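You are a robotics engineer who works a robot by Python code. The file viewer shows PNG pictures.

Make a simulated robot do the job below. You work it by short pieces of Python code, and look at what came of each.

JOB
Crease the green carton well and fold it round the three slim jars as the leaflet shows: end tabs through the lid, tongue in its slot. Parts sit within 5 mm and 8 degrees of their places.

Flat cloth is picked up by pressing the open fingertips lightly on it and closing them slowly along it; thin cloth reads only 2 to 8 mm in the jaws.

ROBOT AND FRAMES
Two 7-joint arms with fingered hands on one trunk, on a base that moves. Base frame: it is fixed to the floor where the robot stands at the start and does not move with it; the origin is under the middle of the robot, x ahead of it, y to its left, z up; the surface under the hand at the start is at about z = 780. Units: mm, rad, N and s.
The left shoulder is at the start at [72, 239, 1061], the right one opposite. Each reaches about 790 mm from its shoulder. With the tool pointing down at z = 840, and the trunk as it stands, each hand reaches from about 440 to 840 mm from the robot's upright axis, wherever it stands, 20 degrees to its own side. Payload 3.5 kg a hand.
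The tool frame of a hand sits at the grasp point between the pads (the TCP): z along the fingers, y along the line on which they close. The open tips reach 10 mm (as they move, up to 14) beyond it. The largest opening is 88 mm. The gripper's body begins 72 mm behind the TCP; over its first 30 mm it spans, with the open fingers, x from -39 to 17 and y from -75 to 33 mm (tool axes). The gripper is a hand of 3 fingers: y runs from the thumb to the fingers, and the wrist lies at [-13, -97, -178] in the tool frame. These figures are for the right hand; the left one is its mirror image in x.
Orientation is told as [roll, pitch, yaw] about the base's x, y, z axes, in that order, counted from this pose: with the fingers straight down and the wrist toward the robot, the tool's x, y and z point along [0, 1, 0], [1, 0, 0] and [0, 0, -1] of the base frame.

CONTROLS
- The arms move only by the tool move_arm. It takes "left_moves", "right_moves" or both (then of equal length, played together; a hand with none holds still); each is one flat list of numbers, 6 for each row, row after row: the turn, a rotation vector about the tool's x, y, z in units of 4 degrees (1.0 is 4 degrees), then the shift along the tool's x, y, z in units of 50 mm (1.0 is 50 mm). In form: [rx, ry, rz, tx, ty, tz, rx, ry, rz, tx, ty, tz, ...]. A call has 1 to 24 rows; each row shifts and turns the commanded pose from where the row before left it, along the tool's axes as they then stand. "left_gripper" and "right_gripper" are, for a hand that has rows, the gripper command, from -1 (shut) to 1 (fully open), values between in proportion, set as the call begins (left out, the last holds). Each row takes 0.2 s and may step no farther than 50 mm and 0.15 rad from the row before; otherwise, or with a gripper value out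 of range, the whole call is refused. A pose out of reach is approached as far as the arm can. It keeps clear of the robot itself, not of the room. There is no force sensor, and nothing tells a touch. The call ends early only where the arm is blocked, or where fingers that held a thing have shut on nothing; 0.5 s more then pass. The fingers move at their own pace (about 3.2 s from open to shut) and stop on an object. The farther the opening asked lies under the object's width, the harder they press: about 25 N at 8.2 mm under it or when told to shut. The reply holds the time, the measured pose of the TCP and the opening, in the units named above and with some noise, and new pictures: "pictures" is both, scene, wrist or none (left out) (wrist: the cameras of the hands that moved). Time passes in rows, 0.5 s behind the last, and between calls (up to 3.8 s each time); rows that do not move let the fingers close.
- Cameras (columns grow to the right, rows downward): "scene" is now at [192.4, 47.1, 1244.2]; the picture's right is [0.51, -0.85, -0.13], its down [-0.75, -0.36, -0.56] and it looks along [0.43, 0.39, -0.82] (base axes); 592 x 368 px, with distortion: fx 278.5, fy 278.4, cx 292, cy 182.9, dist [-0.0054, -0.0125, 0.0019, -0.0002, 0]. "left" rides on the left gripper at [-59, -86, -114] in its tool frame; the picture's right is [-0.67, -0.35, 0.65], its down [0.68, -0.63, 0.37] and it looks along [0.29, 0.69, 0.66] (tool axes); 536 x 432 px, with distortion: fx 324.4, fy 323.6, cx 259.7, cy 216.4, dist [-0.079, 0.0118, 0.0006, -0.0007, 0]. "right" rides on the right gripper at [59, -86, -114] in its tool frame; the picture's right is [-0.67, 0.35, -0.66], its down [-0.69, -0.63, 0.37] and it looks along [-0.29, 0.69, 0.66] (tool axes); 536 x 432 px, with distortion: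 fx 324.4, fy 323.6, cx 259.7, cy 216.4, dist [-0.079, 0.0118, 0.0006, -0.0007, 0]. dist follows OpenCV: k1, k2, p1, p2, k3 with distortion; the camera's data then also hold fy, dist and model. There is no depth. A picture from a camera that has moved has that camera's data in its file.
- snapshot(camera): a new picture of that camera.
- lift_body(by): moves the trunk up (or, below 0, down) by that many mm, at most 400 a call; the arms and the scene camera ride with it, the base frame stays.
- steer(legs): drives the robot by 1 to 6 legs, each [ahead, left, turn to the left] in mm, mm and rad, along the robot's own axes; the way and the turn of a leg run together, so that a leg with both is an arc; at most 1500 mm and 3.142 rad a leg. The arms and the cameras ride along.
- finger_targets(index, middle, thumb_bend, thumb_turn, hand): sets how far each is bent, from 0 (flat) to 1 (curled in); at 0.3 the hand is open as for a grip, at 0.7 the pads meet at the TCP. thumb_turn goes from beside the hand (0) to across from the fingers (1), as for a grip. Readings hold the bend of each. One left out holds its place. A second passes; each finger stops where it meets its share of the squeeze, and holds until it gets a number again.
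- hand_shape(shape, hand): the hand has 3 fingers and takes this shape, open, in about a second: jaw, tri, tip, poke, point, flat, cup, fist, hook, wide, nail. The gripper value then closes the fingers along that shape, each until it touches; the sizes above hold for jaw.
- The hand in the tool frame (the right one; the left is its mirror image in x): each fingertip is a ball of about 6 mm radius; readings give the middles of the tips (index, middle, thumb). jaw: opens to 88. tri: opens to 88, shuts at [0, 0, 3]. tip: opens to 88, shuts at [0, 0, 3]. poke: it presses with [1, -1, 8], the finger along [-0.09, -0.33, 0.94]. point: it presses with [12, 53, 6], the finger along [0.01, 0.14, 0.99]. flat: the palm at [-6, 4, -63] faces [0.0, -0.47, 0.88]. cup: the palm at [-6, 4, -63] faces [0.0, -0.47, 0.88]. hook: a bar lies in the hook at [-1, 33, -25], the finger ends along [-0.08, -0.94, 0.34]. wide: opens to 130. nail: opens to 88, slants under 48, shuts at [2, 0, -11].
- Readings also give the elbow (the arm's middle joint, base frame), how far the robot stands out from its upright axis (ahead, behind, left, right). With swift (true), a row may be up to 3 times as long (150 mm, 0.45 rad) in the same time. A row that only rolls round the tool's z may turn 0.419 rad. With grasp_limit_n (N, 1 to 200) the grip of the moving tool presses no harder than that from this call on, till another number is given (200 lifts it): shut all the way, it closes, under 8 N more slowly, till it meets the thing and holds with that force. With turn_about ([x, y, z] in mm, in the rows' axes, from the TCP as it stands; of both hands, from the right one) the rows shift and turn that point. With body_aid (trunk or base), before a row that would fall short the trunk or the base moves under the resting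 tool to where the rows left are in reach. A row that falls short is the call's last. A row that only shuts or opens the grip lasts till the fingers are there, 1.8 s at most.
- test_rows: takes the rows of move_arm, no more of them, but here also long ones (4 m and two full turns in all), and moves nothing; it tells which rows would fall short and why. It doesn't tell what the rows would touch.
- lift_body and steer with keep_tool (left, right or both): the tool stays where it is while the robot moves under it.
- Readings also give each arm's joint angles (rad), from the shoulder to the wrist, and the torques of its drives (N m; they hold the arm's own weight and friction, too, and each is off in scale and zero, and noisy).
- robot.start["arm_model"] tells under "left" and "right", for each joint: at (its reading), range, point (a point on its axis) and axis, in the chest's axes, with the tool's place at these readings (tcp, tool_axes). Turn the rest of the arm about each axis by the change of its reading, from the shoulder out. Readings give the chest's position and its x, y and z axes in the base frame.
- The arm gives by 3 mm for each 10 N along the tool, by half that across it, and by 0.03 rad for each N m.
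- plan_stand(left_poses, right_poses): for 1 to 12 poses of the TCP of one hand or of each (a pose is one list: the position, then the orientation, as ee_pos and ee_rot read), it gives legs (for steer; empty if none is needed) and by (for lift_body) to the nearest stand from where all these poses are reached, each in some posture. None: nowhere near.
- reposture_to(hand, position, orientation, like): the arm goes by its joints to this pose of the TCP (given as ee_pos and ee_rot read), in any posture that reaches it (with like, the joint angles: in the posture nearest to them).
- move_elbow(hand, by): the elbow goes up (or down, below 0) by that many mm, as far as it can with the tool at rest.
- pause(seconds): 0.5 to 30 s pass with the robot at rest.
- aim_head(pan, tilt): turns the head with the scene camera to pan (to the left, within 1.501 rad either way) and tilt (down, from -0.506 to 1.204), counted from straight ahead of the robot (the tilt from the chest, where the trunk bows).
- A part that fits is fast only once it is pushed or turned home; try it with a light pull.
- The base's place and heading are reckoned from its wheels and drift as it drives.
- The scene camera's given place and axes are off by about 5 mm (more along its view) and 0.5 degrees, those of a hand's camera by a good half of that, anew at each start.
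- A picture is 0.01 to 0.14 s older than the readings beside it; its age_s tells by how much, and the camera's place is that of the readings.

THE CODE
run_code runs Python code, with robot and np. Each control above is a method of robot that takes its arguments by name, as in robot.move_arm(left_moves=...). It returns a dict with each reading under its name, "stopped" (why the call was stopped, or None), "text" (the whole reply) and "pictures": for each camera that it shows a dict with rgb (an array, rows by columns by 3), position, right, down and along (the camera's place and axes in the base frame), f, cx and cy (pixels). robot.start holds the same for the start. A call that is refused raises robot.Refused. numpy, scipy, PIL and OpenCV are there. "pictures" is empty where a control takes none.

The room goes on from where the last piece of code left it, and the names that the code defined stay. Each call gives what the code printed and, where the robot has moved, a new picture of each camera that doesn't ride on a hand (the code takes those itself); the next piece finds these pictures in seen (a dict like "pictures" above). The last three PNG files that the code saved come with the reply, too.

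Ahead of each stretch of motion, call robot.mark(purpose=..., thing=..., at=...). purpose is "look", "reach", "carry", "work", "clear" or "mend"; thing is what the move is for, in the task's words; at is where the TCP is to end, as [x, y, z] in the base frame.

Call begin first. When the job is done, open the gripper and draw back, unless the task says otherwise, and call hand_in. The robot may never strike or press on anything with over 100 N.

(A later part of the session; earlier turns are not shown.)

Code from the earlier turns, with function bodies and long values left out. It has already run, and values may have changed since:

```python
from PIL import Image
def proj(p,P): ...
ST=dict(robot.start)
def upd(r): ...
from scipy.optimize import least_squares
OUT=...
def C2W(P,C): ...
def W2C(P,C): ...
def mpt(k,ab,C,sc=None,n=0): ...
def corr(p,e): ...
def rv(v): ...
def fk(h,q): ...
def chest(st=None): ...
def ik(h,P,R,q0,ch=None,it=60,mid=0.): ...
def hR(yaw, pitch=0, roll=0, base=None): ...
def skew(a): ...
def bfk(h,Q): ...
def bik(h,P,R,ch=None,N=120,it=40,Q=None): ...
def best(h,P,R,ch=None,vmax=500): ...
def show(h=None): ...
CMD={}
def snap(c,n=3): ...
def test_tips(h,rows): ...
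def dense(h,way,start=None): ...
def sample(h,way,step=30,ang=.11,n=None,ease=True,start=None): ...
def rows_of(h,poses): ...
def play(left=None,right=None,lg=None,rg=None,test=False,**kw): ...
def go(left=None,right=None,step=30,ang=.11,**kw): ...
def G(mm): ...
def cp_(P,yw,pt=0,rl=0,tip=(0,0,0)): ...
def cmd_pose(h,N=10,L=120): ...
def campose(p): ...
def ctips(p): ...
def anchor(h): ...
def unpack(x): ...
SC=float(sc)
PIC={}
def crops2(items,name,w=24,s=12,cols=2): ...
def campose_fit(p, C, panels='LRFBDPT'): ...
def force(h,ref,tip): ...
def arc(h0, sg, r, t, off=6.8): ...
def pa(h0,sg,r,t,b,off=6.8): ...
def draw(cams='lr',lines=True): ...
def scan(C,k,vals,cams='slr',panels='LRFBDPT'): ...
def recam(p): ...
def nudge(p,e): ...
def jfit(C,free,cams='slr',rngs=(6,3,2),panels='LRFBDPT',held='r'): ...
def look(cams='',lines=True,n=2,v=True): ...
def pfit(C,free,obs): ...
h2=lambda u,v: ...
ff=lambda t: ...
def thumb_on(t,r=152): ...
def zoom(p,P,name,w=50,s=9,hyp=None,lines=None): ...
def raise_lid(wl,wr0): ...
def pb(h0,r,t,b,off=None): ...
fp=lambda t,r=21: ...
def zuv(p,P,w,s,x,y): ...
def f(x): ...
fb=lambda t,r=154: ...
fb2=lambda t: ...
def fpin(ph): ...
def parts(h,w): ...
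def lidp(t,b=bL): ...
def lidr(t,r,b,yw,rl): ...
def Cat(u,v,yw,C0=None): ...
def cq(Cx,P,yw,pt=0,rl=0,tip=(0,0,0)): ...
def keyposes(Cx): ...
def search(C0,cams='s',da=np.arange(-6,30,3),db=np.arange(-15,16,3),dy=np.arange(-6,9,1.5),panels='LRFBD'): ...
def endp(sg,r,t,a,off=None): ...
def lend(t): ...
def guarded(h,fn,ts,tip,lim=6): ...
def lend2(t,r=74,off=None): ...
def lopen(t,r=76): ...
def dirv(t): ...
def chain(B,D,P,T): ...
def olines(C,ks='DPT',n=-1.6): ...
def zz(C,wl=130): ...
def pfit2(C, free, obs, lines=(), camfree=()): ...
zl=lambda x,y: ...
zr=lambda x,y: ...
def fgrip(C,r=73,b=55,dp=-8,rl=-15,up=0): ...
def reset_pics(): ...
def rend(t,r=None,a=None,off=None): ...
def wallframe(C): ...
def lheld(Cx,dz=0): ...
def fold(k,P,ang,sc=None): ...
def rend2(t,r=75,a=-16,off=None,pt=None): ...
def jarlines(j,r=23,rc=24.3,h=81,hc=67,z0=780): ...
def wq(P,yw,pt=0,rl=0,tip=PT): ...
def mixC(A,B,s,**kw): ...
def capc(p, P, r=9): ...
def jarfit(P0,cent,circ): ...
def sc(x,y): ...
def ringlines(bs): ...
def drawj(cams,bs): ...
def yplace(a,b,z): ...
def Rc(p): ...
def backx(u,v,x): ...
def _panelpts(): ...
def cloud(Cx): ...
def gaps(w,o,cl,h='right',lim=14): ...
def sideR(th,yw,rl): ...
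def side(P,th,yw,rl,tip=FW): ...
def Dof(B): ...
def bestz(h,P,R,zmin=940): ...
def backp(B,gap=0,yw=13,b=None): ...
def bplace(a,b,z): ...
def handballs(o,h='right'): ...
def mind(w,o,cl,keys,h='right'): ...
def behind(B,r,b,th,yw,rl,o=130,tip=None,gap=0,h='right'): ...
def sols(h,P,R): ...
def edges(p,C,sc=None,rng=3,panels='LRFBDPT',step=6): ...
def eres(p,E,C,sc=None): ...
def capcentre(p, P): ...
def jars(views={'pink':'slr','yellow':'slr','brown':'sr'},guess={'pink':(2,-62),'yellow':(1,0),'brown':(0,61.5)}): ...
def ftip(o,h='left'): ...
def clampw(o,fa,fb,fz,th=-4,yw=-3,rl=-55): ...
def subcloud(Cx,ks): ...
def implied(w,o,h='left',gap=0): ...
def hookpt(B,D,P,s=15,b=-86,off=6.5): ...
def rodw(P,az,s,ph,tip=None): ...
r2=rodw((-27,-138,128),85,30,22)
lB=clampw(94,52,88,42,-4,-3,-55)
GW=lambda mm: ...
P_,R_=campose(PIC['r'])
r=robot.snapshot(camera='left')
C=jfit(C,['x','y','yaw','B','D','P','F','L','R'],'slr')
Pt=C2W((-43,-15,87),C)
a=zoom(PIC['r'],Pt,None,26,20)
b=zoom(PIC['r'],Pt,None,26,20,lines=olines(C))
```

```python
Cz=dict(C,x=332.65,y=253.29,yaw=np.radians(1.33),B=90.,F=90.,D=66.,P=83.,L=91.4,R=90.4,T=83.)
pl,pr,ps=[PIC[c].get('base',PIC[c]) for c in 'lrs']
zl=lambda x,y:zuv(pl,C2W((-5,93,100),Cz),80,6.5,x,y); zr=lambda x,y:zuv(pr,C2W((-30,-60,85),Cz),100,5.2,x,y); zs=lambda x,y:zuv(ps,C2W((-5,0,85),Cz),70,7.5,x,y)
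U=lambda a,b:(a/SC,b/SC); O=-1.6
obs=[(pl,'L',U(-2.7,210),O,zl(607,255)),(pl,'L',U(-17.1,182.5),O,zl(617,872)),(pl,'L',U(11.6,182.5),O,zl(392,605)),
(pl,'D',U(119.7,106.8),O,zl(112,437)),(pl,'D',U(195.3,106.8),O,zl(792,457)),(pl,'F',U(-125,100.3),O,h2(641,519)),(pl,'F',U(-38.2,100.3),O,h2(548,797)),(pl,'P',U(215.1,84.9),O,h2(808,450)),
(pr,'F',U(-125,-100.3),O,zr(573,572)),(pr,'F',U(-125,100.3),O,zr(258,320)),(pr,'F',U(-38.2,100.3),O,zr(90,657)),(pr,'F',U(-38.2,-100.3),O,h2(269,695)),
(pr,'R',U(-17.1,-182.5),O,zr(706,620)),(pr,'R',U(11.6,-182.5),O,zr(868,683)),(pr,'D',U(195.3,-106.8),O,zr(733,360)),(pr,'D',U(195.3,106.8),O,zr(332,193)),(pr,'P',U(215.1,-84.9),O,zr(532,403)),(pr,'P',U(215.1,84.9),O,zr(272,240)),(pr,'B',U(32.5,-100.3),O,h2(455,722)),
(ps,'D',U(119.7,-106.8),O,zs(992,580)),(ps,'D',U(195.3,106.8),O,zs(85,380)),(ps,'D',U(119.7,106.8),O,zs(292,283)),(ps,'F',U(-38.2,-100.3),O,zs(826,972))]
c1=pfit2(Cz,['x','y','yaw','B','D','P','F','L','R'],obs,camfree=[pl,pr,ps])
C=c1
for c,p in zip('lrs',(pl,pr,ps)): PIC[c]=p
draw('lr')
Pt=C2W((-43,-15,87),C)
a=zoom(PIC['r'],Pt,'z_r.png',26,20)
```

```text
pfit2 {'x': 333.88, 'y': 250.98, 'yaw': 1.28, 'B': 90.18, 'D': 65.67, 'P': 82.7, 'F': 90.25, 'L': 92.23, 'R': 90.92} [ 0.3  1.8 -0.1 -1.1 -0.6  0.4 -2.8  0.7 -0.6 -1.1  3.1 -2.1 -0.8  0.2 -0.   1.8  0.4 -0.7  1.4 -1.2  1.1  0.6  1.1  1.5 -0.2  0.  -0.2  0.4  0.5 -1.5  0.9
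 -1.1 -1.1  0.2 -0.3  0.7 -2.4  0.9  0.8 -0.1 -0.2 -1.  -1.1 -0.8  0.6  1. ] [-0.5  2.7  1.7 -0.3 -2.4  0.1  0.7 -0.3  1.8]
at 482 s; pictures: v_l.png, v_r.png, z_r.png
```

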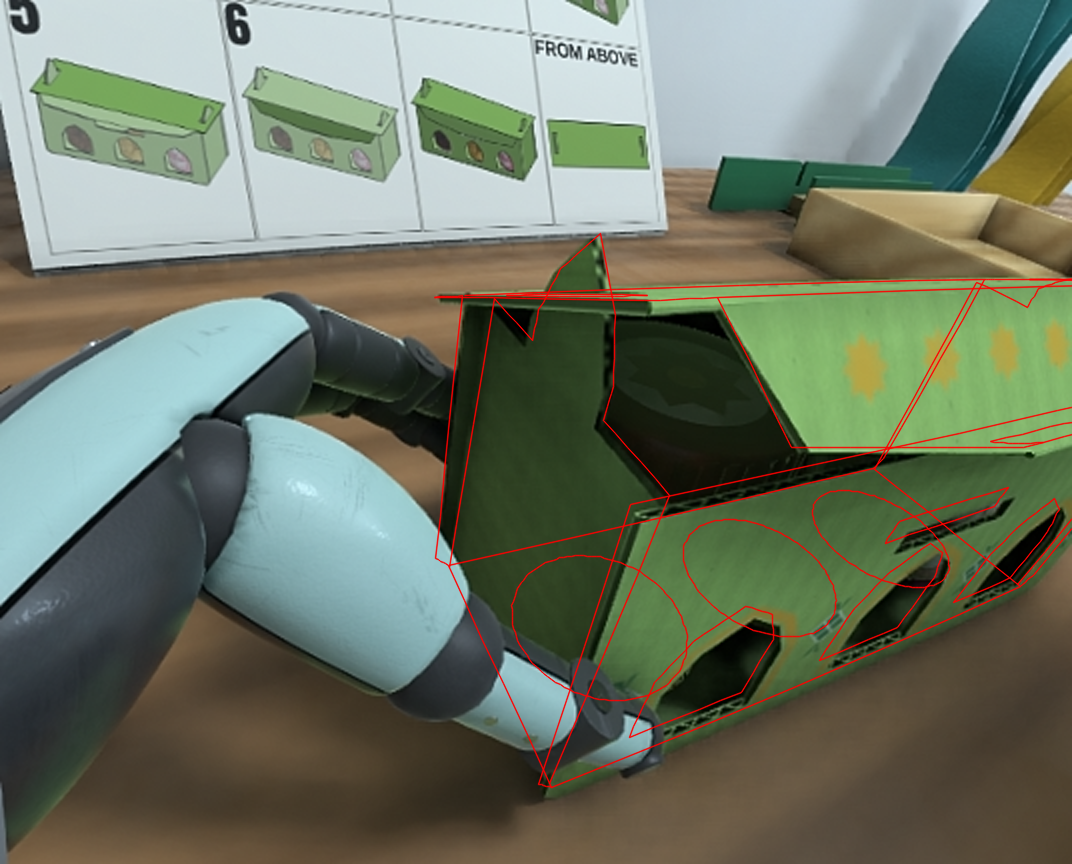

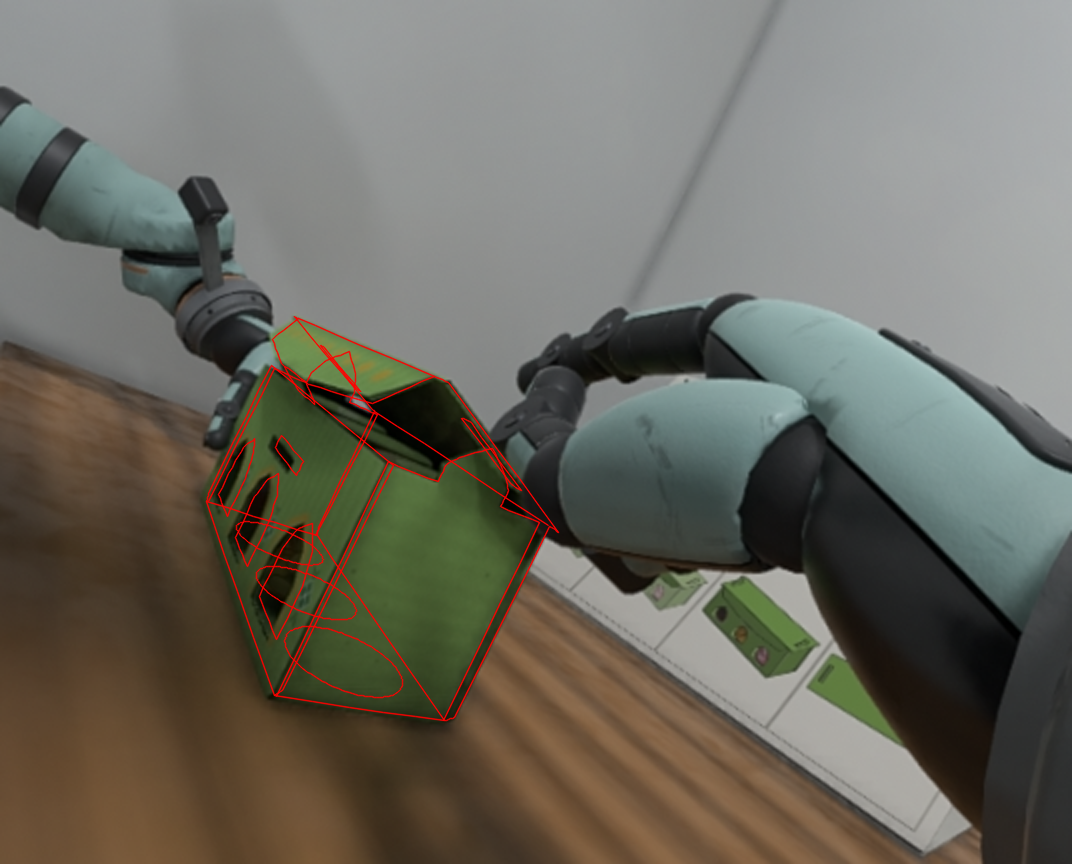

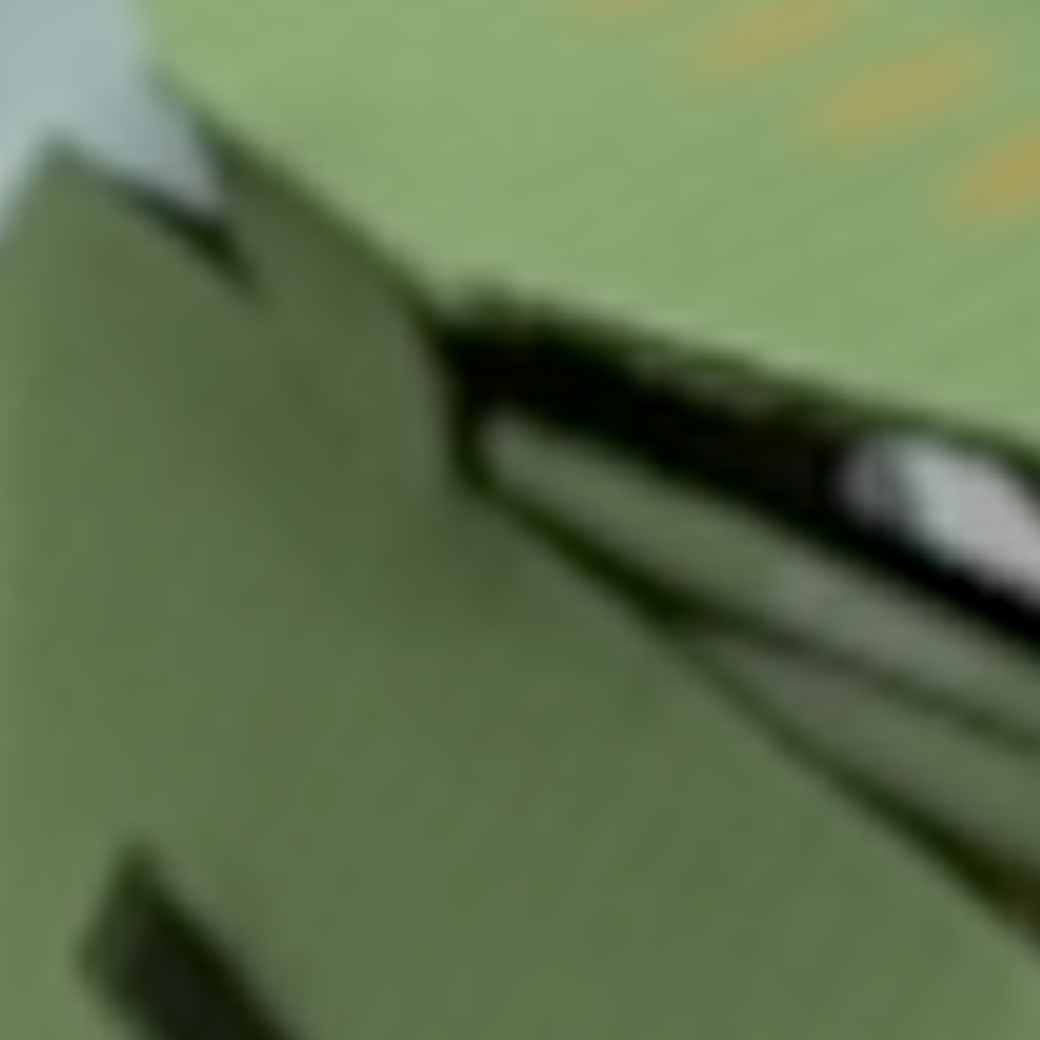

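```python
r=upd(robot.pause(seconds=.5)); look('',v=True,n=8)
P_,R_=campose(PIC['r']); TP=((ctips(PIC['r'])-P_)@R_); print(TP.round(1))
print([l for l in r['text'].split('\n') if 'bend' in l or 'finger' in l])
Pt=C2W((-43,-5,87),C)
a=zoom(PIC['r'],Pt,None,26,20).astype(float)
g=a[...,1]; lo,hi=np.percentile(g[300:700,100:500],[3,97]); e=np.clip((a-(lo-25))/(hi-lo+40),0,1)*255
Image.fromarray(e.astype(np.uint8)).save('z_r.png')
_=zoom(PIC['r'],Pt,'z_r2.png',26,20,lines=[mpt('T',OUT['T'][0],C,None,-1.6),mpt('F',OUT['F'][0],C,None,-1.6)])
```

```text
left err [-2.8 -1.5  1.2] tips [[39.0, 83.3, 46.6], [39.8, 91.1, 35.5], [-49.7, 90.4, 36.9]] op 76.0 tq [5.92, 9.81, 5.44, 2.29, 0.38, 0.33, 0.04] q [ 0.23  1.13 -0.12  1.69  2.43 -1.01  0.12] elb 14 476 943
right err [-1.5 -1.8 -0.3] tips [[-29.6, -137.1, 128.3], [-37.9, -213.7, 108.9], [-43.0, -168.2, 122.8]] op 0.0 tq [9.89, 2.61, 6.3, 3.95, -0.25, -0.24, 0.2] q [ 1.04  0.93 -1.37  2.27 -0.63 -0.56  2.23] elb 245 -441 961
[[ 12.4  52.8   0. ]
 [ -7.5  -6.5 -49.1]
 [ 14.2  26.2 -21.7]]
['left_bend: [0.36, 0.36, 0.36, 0.98]', 'left_fingertips: [[-4.8, 44.0, 3.0], [8.7, 43.7, 3.0], [-0.2, -45.4, 3.1]]', 'right_bend: [0.28, 1.0, 1.0, 0.88]', 'right_fingertips: [[12.4, 52.8, 0.0], [-7.5, -6.5, -49.1], [14.2, 26.2, -21.7]]']
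at 483 s; pictures: scene, z_r.png, z_r2.png
```

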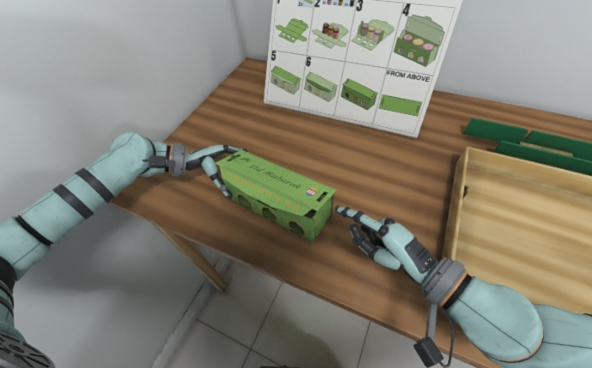

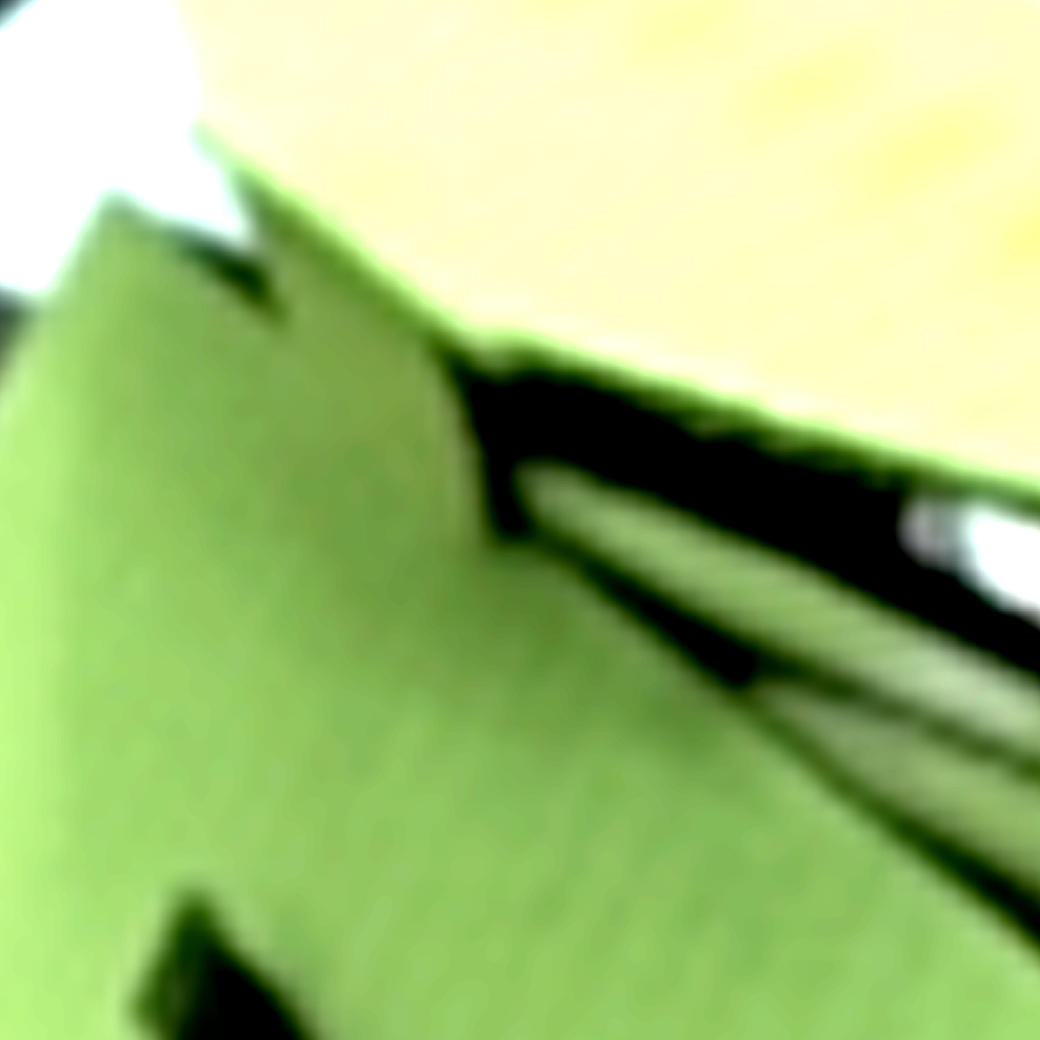

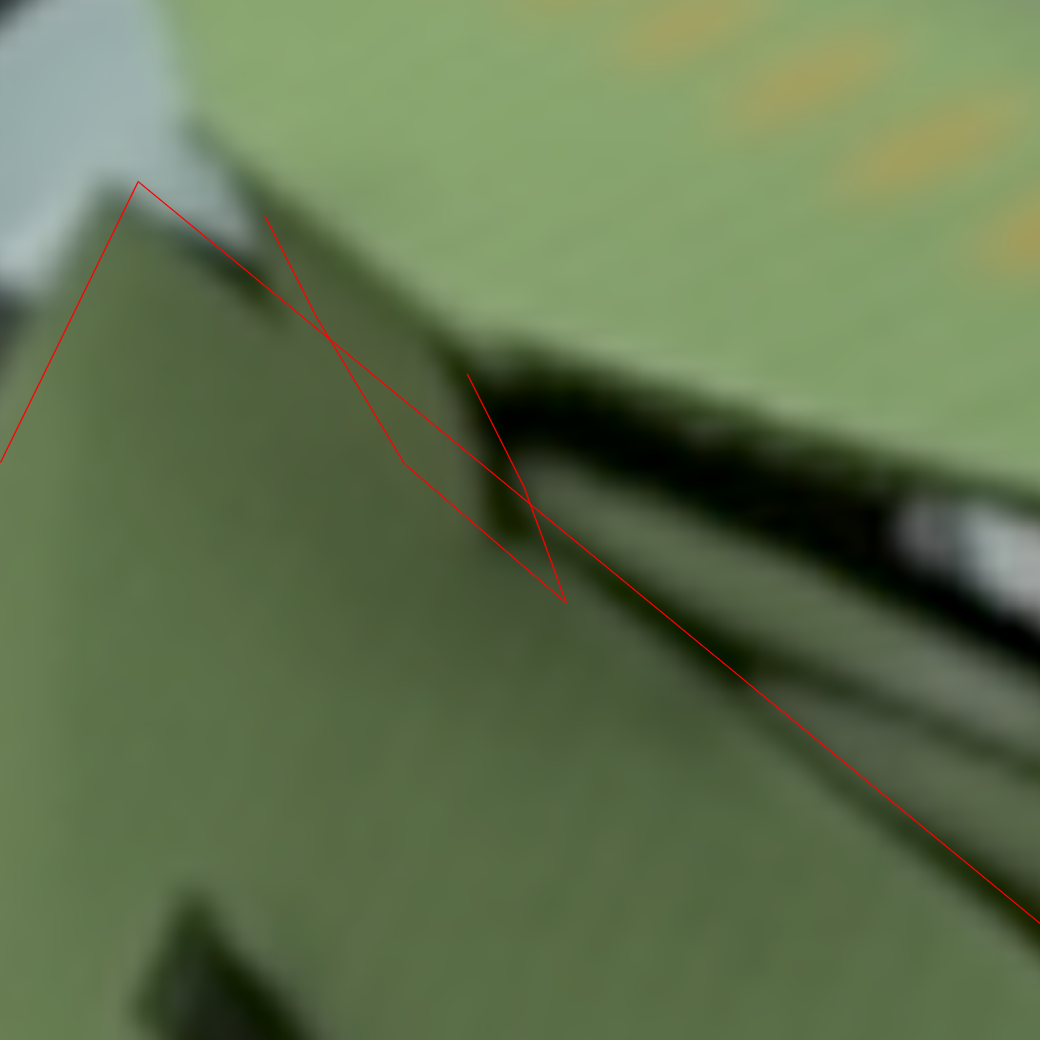

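```python
IP=np.array([12.4,52.8,0.])
def lidpt(D,d=63,b=-85,gap=0):
    L=chain(C['B'],D,0,0)[0]; m=L+d*dirv(C['B']+D)+(7.6+gap)*dirv(C['B']+D-90); return (m[0],b,m[1])
RO=(85,40,10)
W=[rodw(lidpt(65.7,63,-108,gap=9),85,37,14),rodw(lidpt(65.7,63,-86,gap=5),*RO)]
W2=[rodw(lidpt(D),*RO) for D in (66,70,75)]
assert go(right=W+W2,step=10,test=True)
robot.mark(purpose='reach',thing='lid of the green carton',at=W[-1][0].tolist())
go(right=W,step=14,ang=.08)
robot.mark(purpose='work',thing='lid of the green carton',at=W2[-1][0].tolist())
go(right=W2,step=3)
look('',v=True,n=4)
C=dict(C,D=75.,P=76.)
draw('l')
Pt=C2W((-43,-5,75),C)
_=zoom(PIC['r'],C2W((-30,-60,80),C),'z_r.png',100,5.2)
_=zoom(PIC['r'],Pt,'z_r2.png',35,15,lines=[mpt(k,L,C,None,-1.6) for k in 'TFP' for L in OUT[k]])
```

```text
8 rows: ['every row is in reach']
left err [-2.8 -1.5  1.1] tips [[39.0, 83.3, 46.6], [39.8, 91.1, 35.5], [-50.3, 90.6, 36.9]] op 77.6 tq [6.25, 10.42, 5.47, 2.03, 0.43, 0.23, 0.06] q [ 0.22  1.13 -0.11  1.7   2.43 -1.01  0.13] elb 12 481 941
right err [-1.  -1.  -0.4] tips [[-27.6, -86.0, 110.3], [-24.6, -165.3, 105.3], [-36.6, -119.2, 109.2]] op 0.0 tq [11.83, 2.51, 7.02, 2.87, -0.29, -0.22, 0.22] q [ 1.38  0.83 -1.57  2.15 -0.39 -0.55  2.05] elb 303 -384 1014
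at 486 s; pictures: scene, v_l.png, z_r.png, z_r2.png
```

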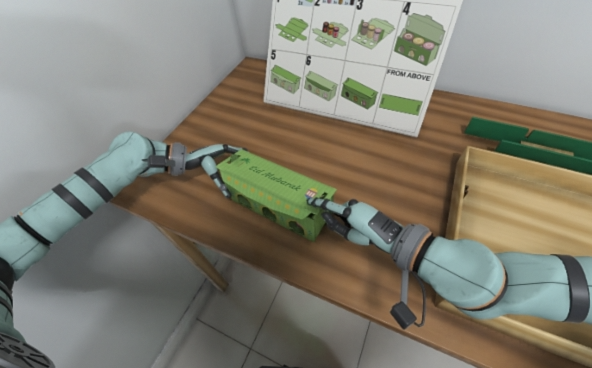

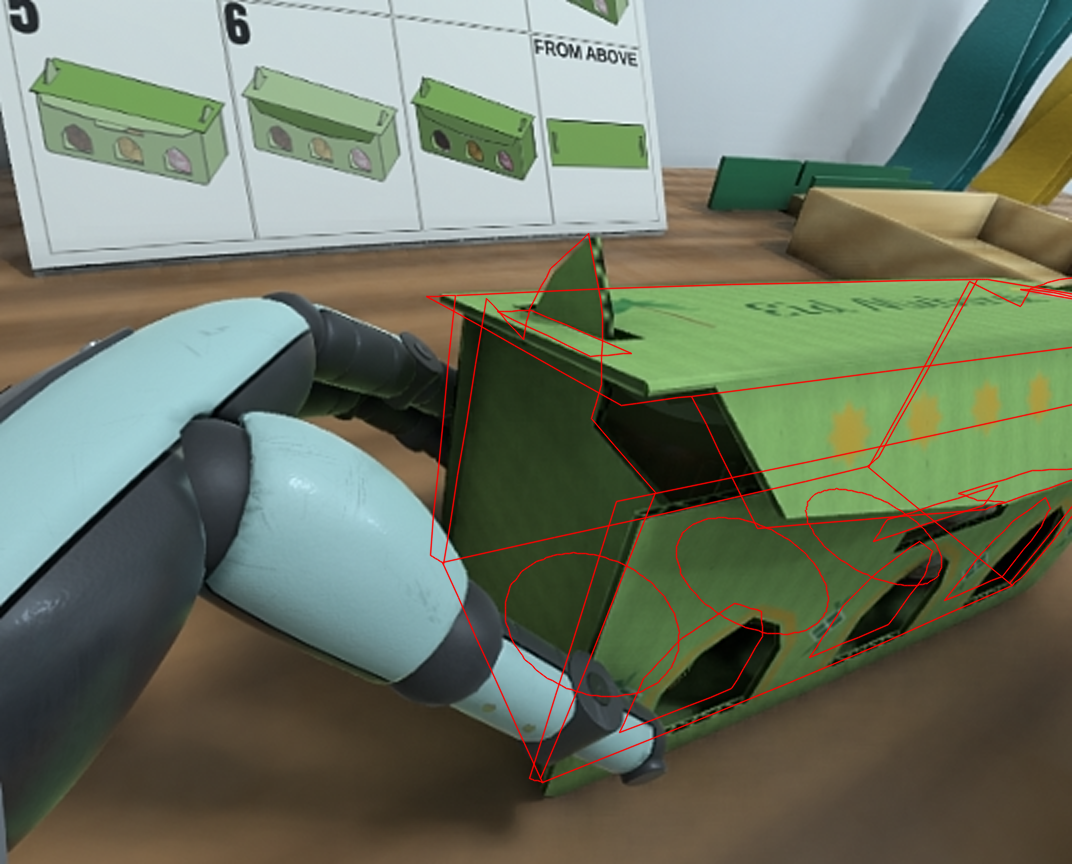

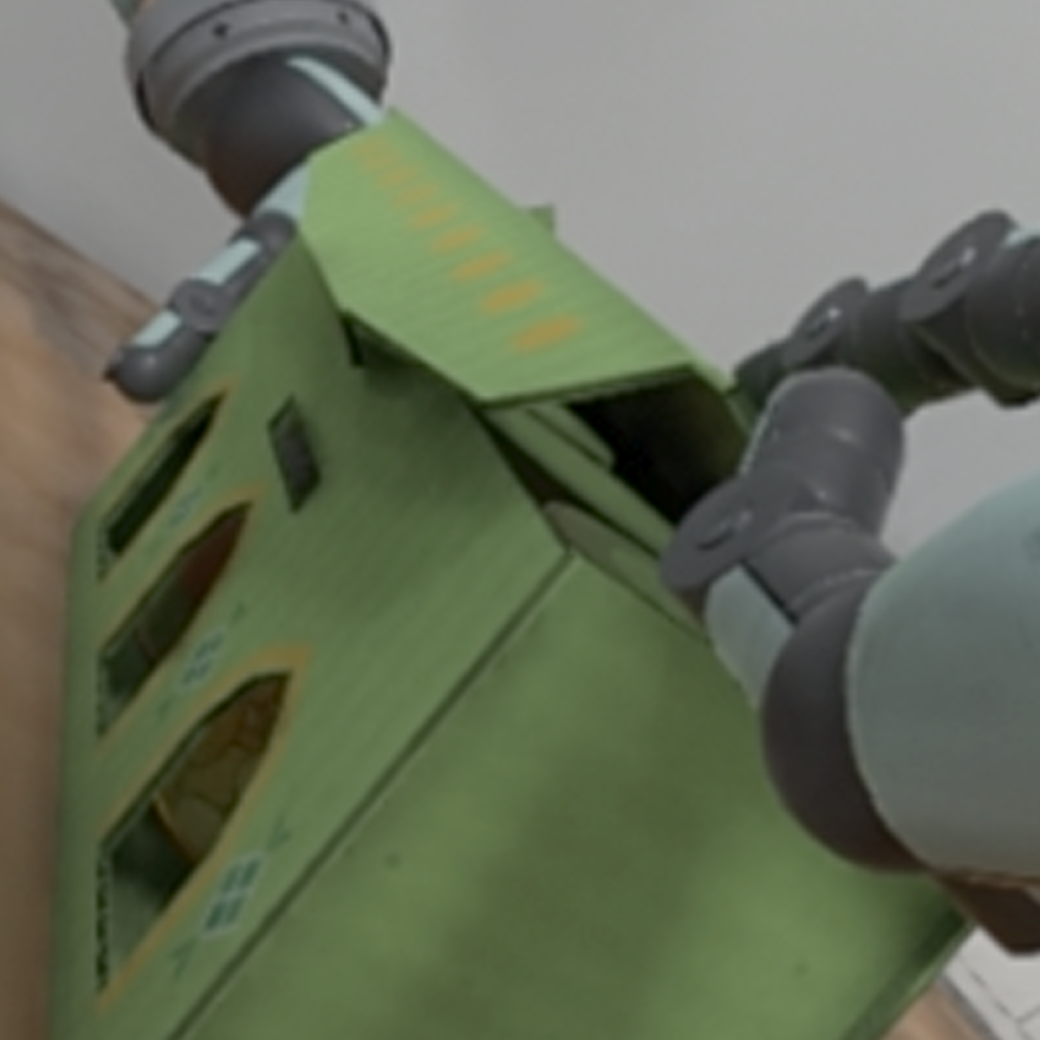

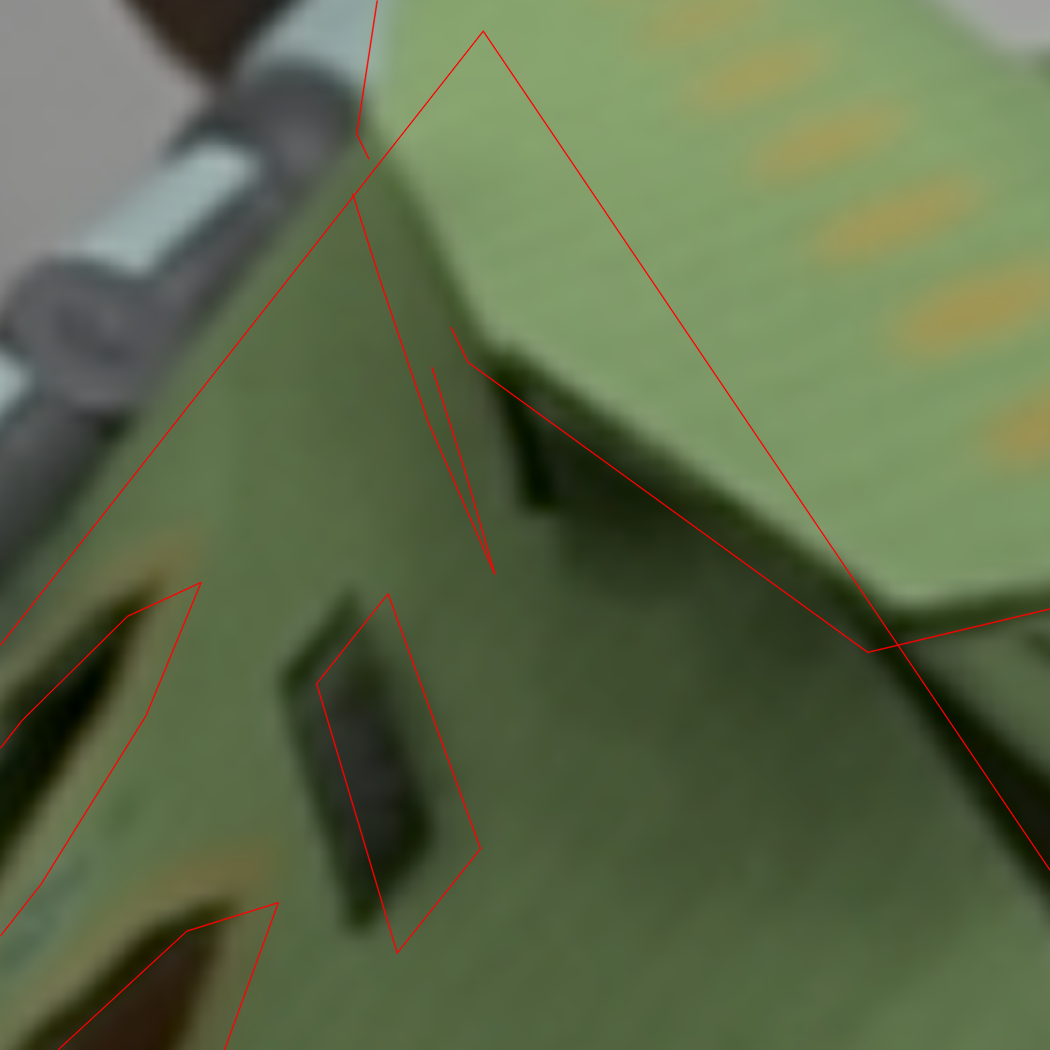

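```python
print(ST['left_bend'],ST['left_fingertips'])
pl,pr,ps=[PIC[c].get('base',PIC[c]) for c in 'lrs']; Cz=dict(C)
zr=lambda x,y:zuv(pr,C2W((-30,-60,80),Cz),100,5.2,x,y); z2=lambda x,y:zuv(pr,C2W((-43,-5,75),Cz),35,15,x,y)
obs=[(pr,'F',U(-125,-100.3),O,zr(566,548)),(pr,'F',U(-38.2,100.3),O,zr(75,520)),(pr,'P',U(215.1,-84.9),O,zr(482,400)),(pr,'P',U(215.1,84.9),O,zr(312,157)),(pr,'D',U(195.3,106.8),O,zr(392,105)),(pr,'P',U(195.3,-96.1),O,zr(690,361)),
(pr,'F',U(-101.5,22.3),O,z2(350,592)),(pr,'F',U(-94.9,22.3),O,z2(277,672)),(pr,'F',U(-101.5,-22.3),O,z2(437,840)),(pr,'F',U(-94.9,-22.3),O,z2(355,935)),(pr,'T',U(223.3,-20.1),-.8,z2(497,355)),(pr,'T',U(235.4,-15.2),-.8,z2(543,515)),
(pl,'L',U(-2.7,210),O,h2(590,237)),(pl,'D',U(119.7,106.8),O,h2(440,294)),(pl,'D',U(195.3,106.8),O,h2(647,383)),(pl,'F',U(-125,100.3),O,h2(641,519)),(pl,'F',U(-38.2,100.3),O,h2(548,797)),(pl,'P',U(215.1,84.9),O,h2(785,517))]
c1=pfit2(Cz,['x','y','yaw','B','D','P','T','F','L'],obs,camfree=[pl,pr])
print(np.round(chain(c1['B'],c1['D'],c1['P'],c1['T']),1))
# tongue tip, on the plane b=-15.2, against the slot seen in the same picture
def onb(p,uv,b,Cx):
    s=least_squares(lambda x:proj(p,C2W((x[0],b,x[1]),Cx))[0]-uv,[-40,70.]); return s.x
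print('tip',onb(pr,z2(543,515),-15.2,Cz),'root',onb(pr,z2(497,355),-20.1,Cz),'slotTR',onb(pr,z2(437,840),-22.3,Cz),'slotBR',onb(pr,z2(355,935),-22.3,Cz),'slotTL',onb(pr,z2(350,592),22.3,Cz))
```

```text
[0.35, 0.35, 0.33, 0.98] [[-4.8, 44.0, 3.0], [8.7, 43.7, 3.0], [-0.2, -46.0, 2.9]]
pfit2 {'x': 332.47, 'y': 249.3, 'yaw': 1.48, 'B': 89.53, 'D': 74.09, 'P': 77.72, 'T': 88.25, 'F': 90.02, 'L': 91.32} [-0.2  0.7 -0.7  0.6  0.2  1.  -0.6 -0.6  1.  -0.3 -0.  -1.1  0.4 -0.8  0.5 -0.1  0.6 -0.3  0.5  0.3 -1.8 -1.   0.6  1.6 -0.   1.7 -0.2 -0.8 -0.4 -1.1  2.
 -1.  -2.2  0.2  0.   1.2] [-0.3  1.4  0.8  0.3 -1.4  0.4]
[[ 33.2  87.2]
 [-39.3 108.5]
 [-52.7  83.9]
 [-42.3  77.8]]
tip [-45.33  77.39] root [-53.17  83.02] slotTR [-41.41  62.45] slotBR [-41.68  56.29] slotTL [-41.22  62.14]
at 486 s; pictures: none, as the robot has not moved
```

```python
W2=[rodw(lidpt(D),*RO) for D in (78,81,84.5)]
robot.mark(purpose='work',thing='lid of the green carton',at=W2[-1][0].tolist())
play(right=sample('right',W2,2.5),left=[CMD['left']],lg=-1,grasp_limit_n=5)
look('',v=True,n=4); print(ST['left_bend'])
C=dict(C,D=83.5,P=70.,T=86.)
draw('l',False)
Pt=C2W((-43,-5,68),C)
_=zoom(PIC['r'],C2W((-30,-60,75),C),'z_r.png',100,5.2)
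_=zoom(PIC['r'],Pt,'z_r2.png',35,15)
```

```text
left err [-2.6 -1.7  1. ] tips [[37.6, 82.1, 45.5], [37.5, 91.5, 34.7], [-47.1, 90.6, 36.6]] op 74.2 tq [6.0, 10.4, 5.63, 1.98, 0.44, 0.12, 0.03] q [ 0.22  1.13 -0.11  1.7   2.43 -1.01  0.13] elb 12 481 941
right err [-1.1 -1.1 -0. ] tips [[-30.8, -86.1, 100.7], [-27.8, -165.4, 95.6], [-39.8, -119.2, 99.5]] op 0.0 tq [11.47, 1.98, 6.93, 2.74, -0.27, -0.22, 0.21] q [ 1.35  0.81 -1.57  2.13 -0.41 -0.55  2.04] elb 297 -382 1002
[0.36, 0.38, 0.36, 0.98]
at 488 s; pictures: scene, v_l.png, z_r.png, z_r2.png
```

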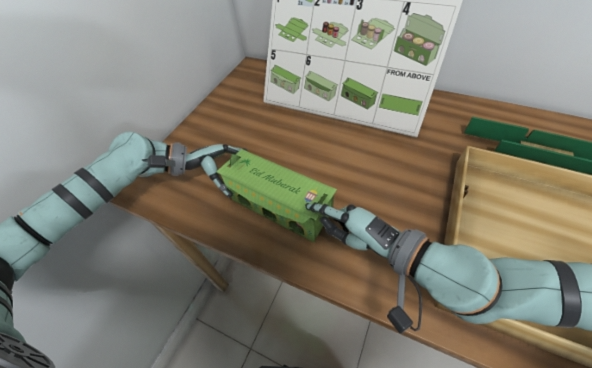

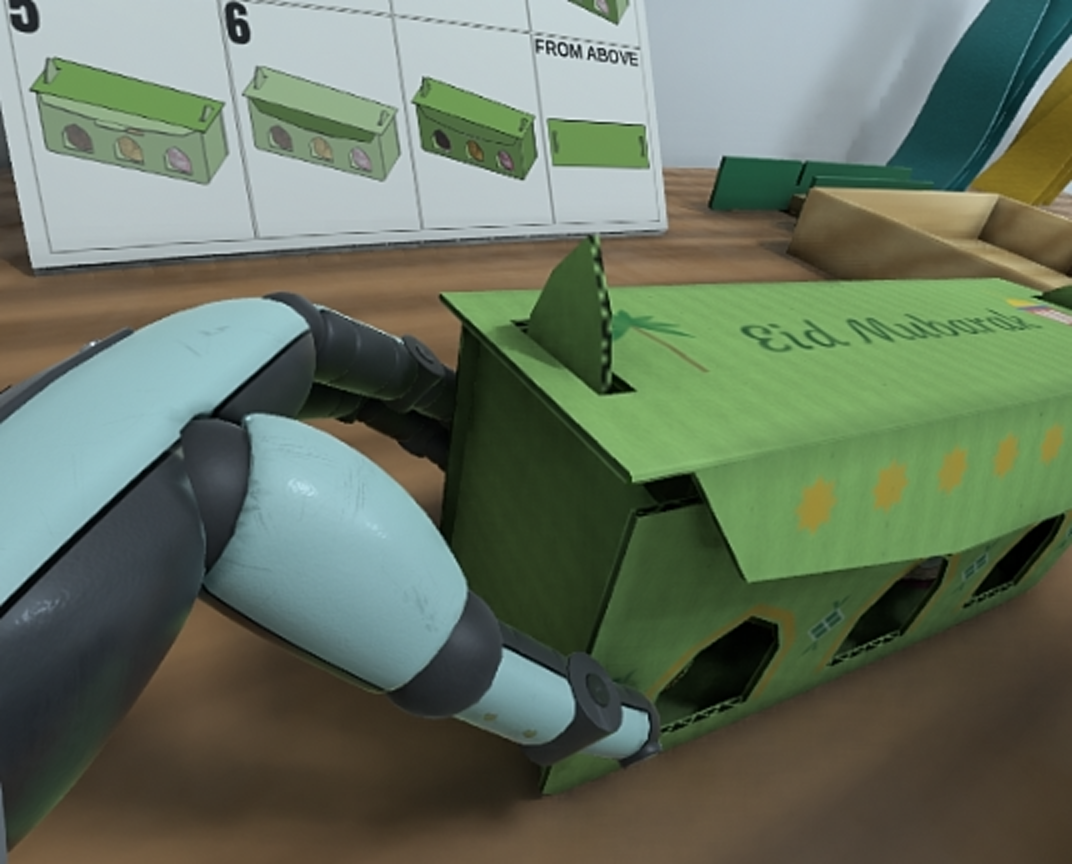

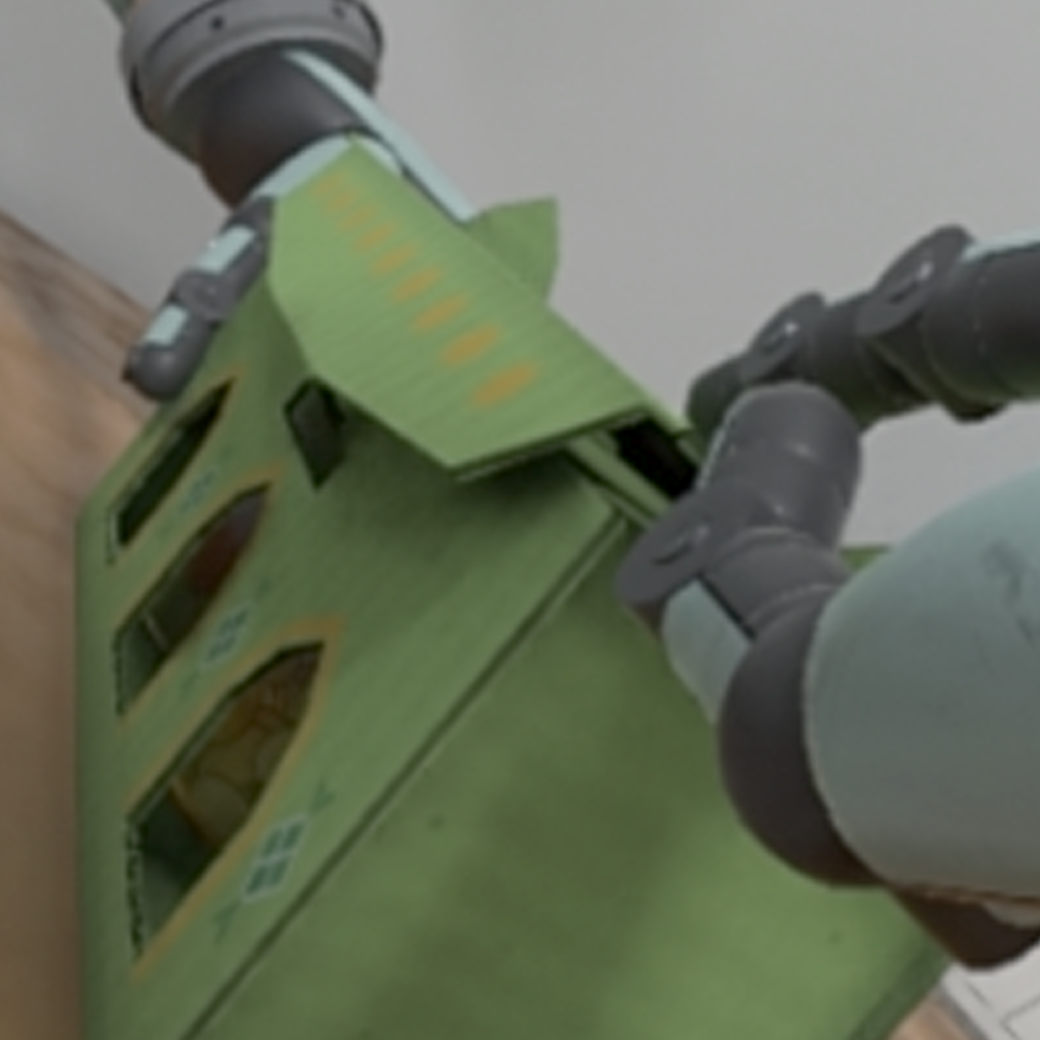

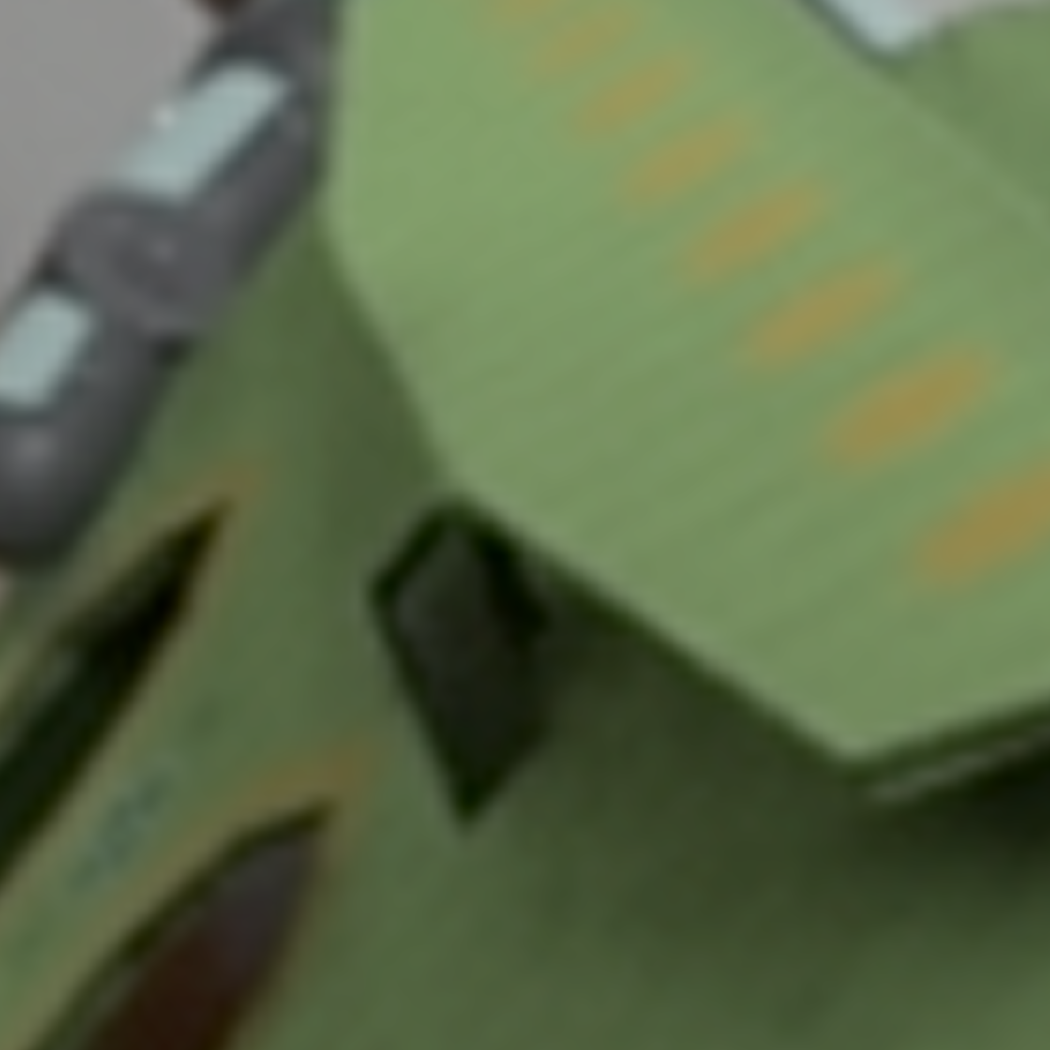

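```python
W2=[rodw(lidpt(88.2),*RO)]
robot.mark(purpose='work',thing='lid and tongue of the green carton',at=W2[-1][0].tolist())
play(right=sample('right',W2,1.5))
look('',v=True,n=4); print(ST['left_bend'])
C=dict(C,D=87.,P=75.,T=86.)
draw('l',False)
Pt=C2W((-43,-5,68),C)
_=zoom(PIC['r'],C2W((-30,-60,75),C),'z_r.png',100,5.2)
_=zoom(PIC['r'],Pt,'z_r2.png',35,15)
```

```text
left err [-2.6 -1.7  1. ] tips [[37.6, 82.1, 45.5], [37.5, 91.5, 34.7], [-47.1, 90.6, 36.6]] op 74.2 tq [5.75, 10.35, 5.66, 2.05, 0.42, 0.17, 0.03] q [ 0.22  1.13 -0.11  1.7   2.43 -1.01  0.13] elb 12 481 941
right err [-1.8  0.1  0.3] tips [[-32.2, -85.0, 97.0], [-29.3, -164.3, 91.9], [-41.2, -118.1, 95.8]] op 0.0 tq [11.7, 1.78, 6.96, 3.21, -0.29, -0.22, 0.23] q [ 1.34  0.81 -1.56  2.13 -0.42 -0.55  2.04] elb 298 -382 998
[0.36, 0.38, 0.36, 0.98]
at 489 s; pictures: scene, v_l.png, z_r.png, z_r2.png
```

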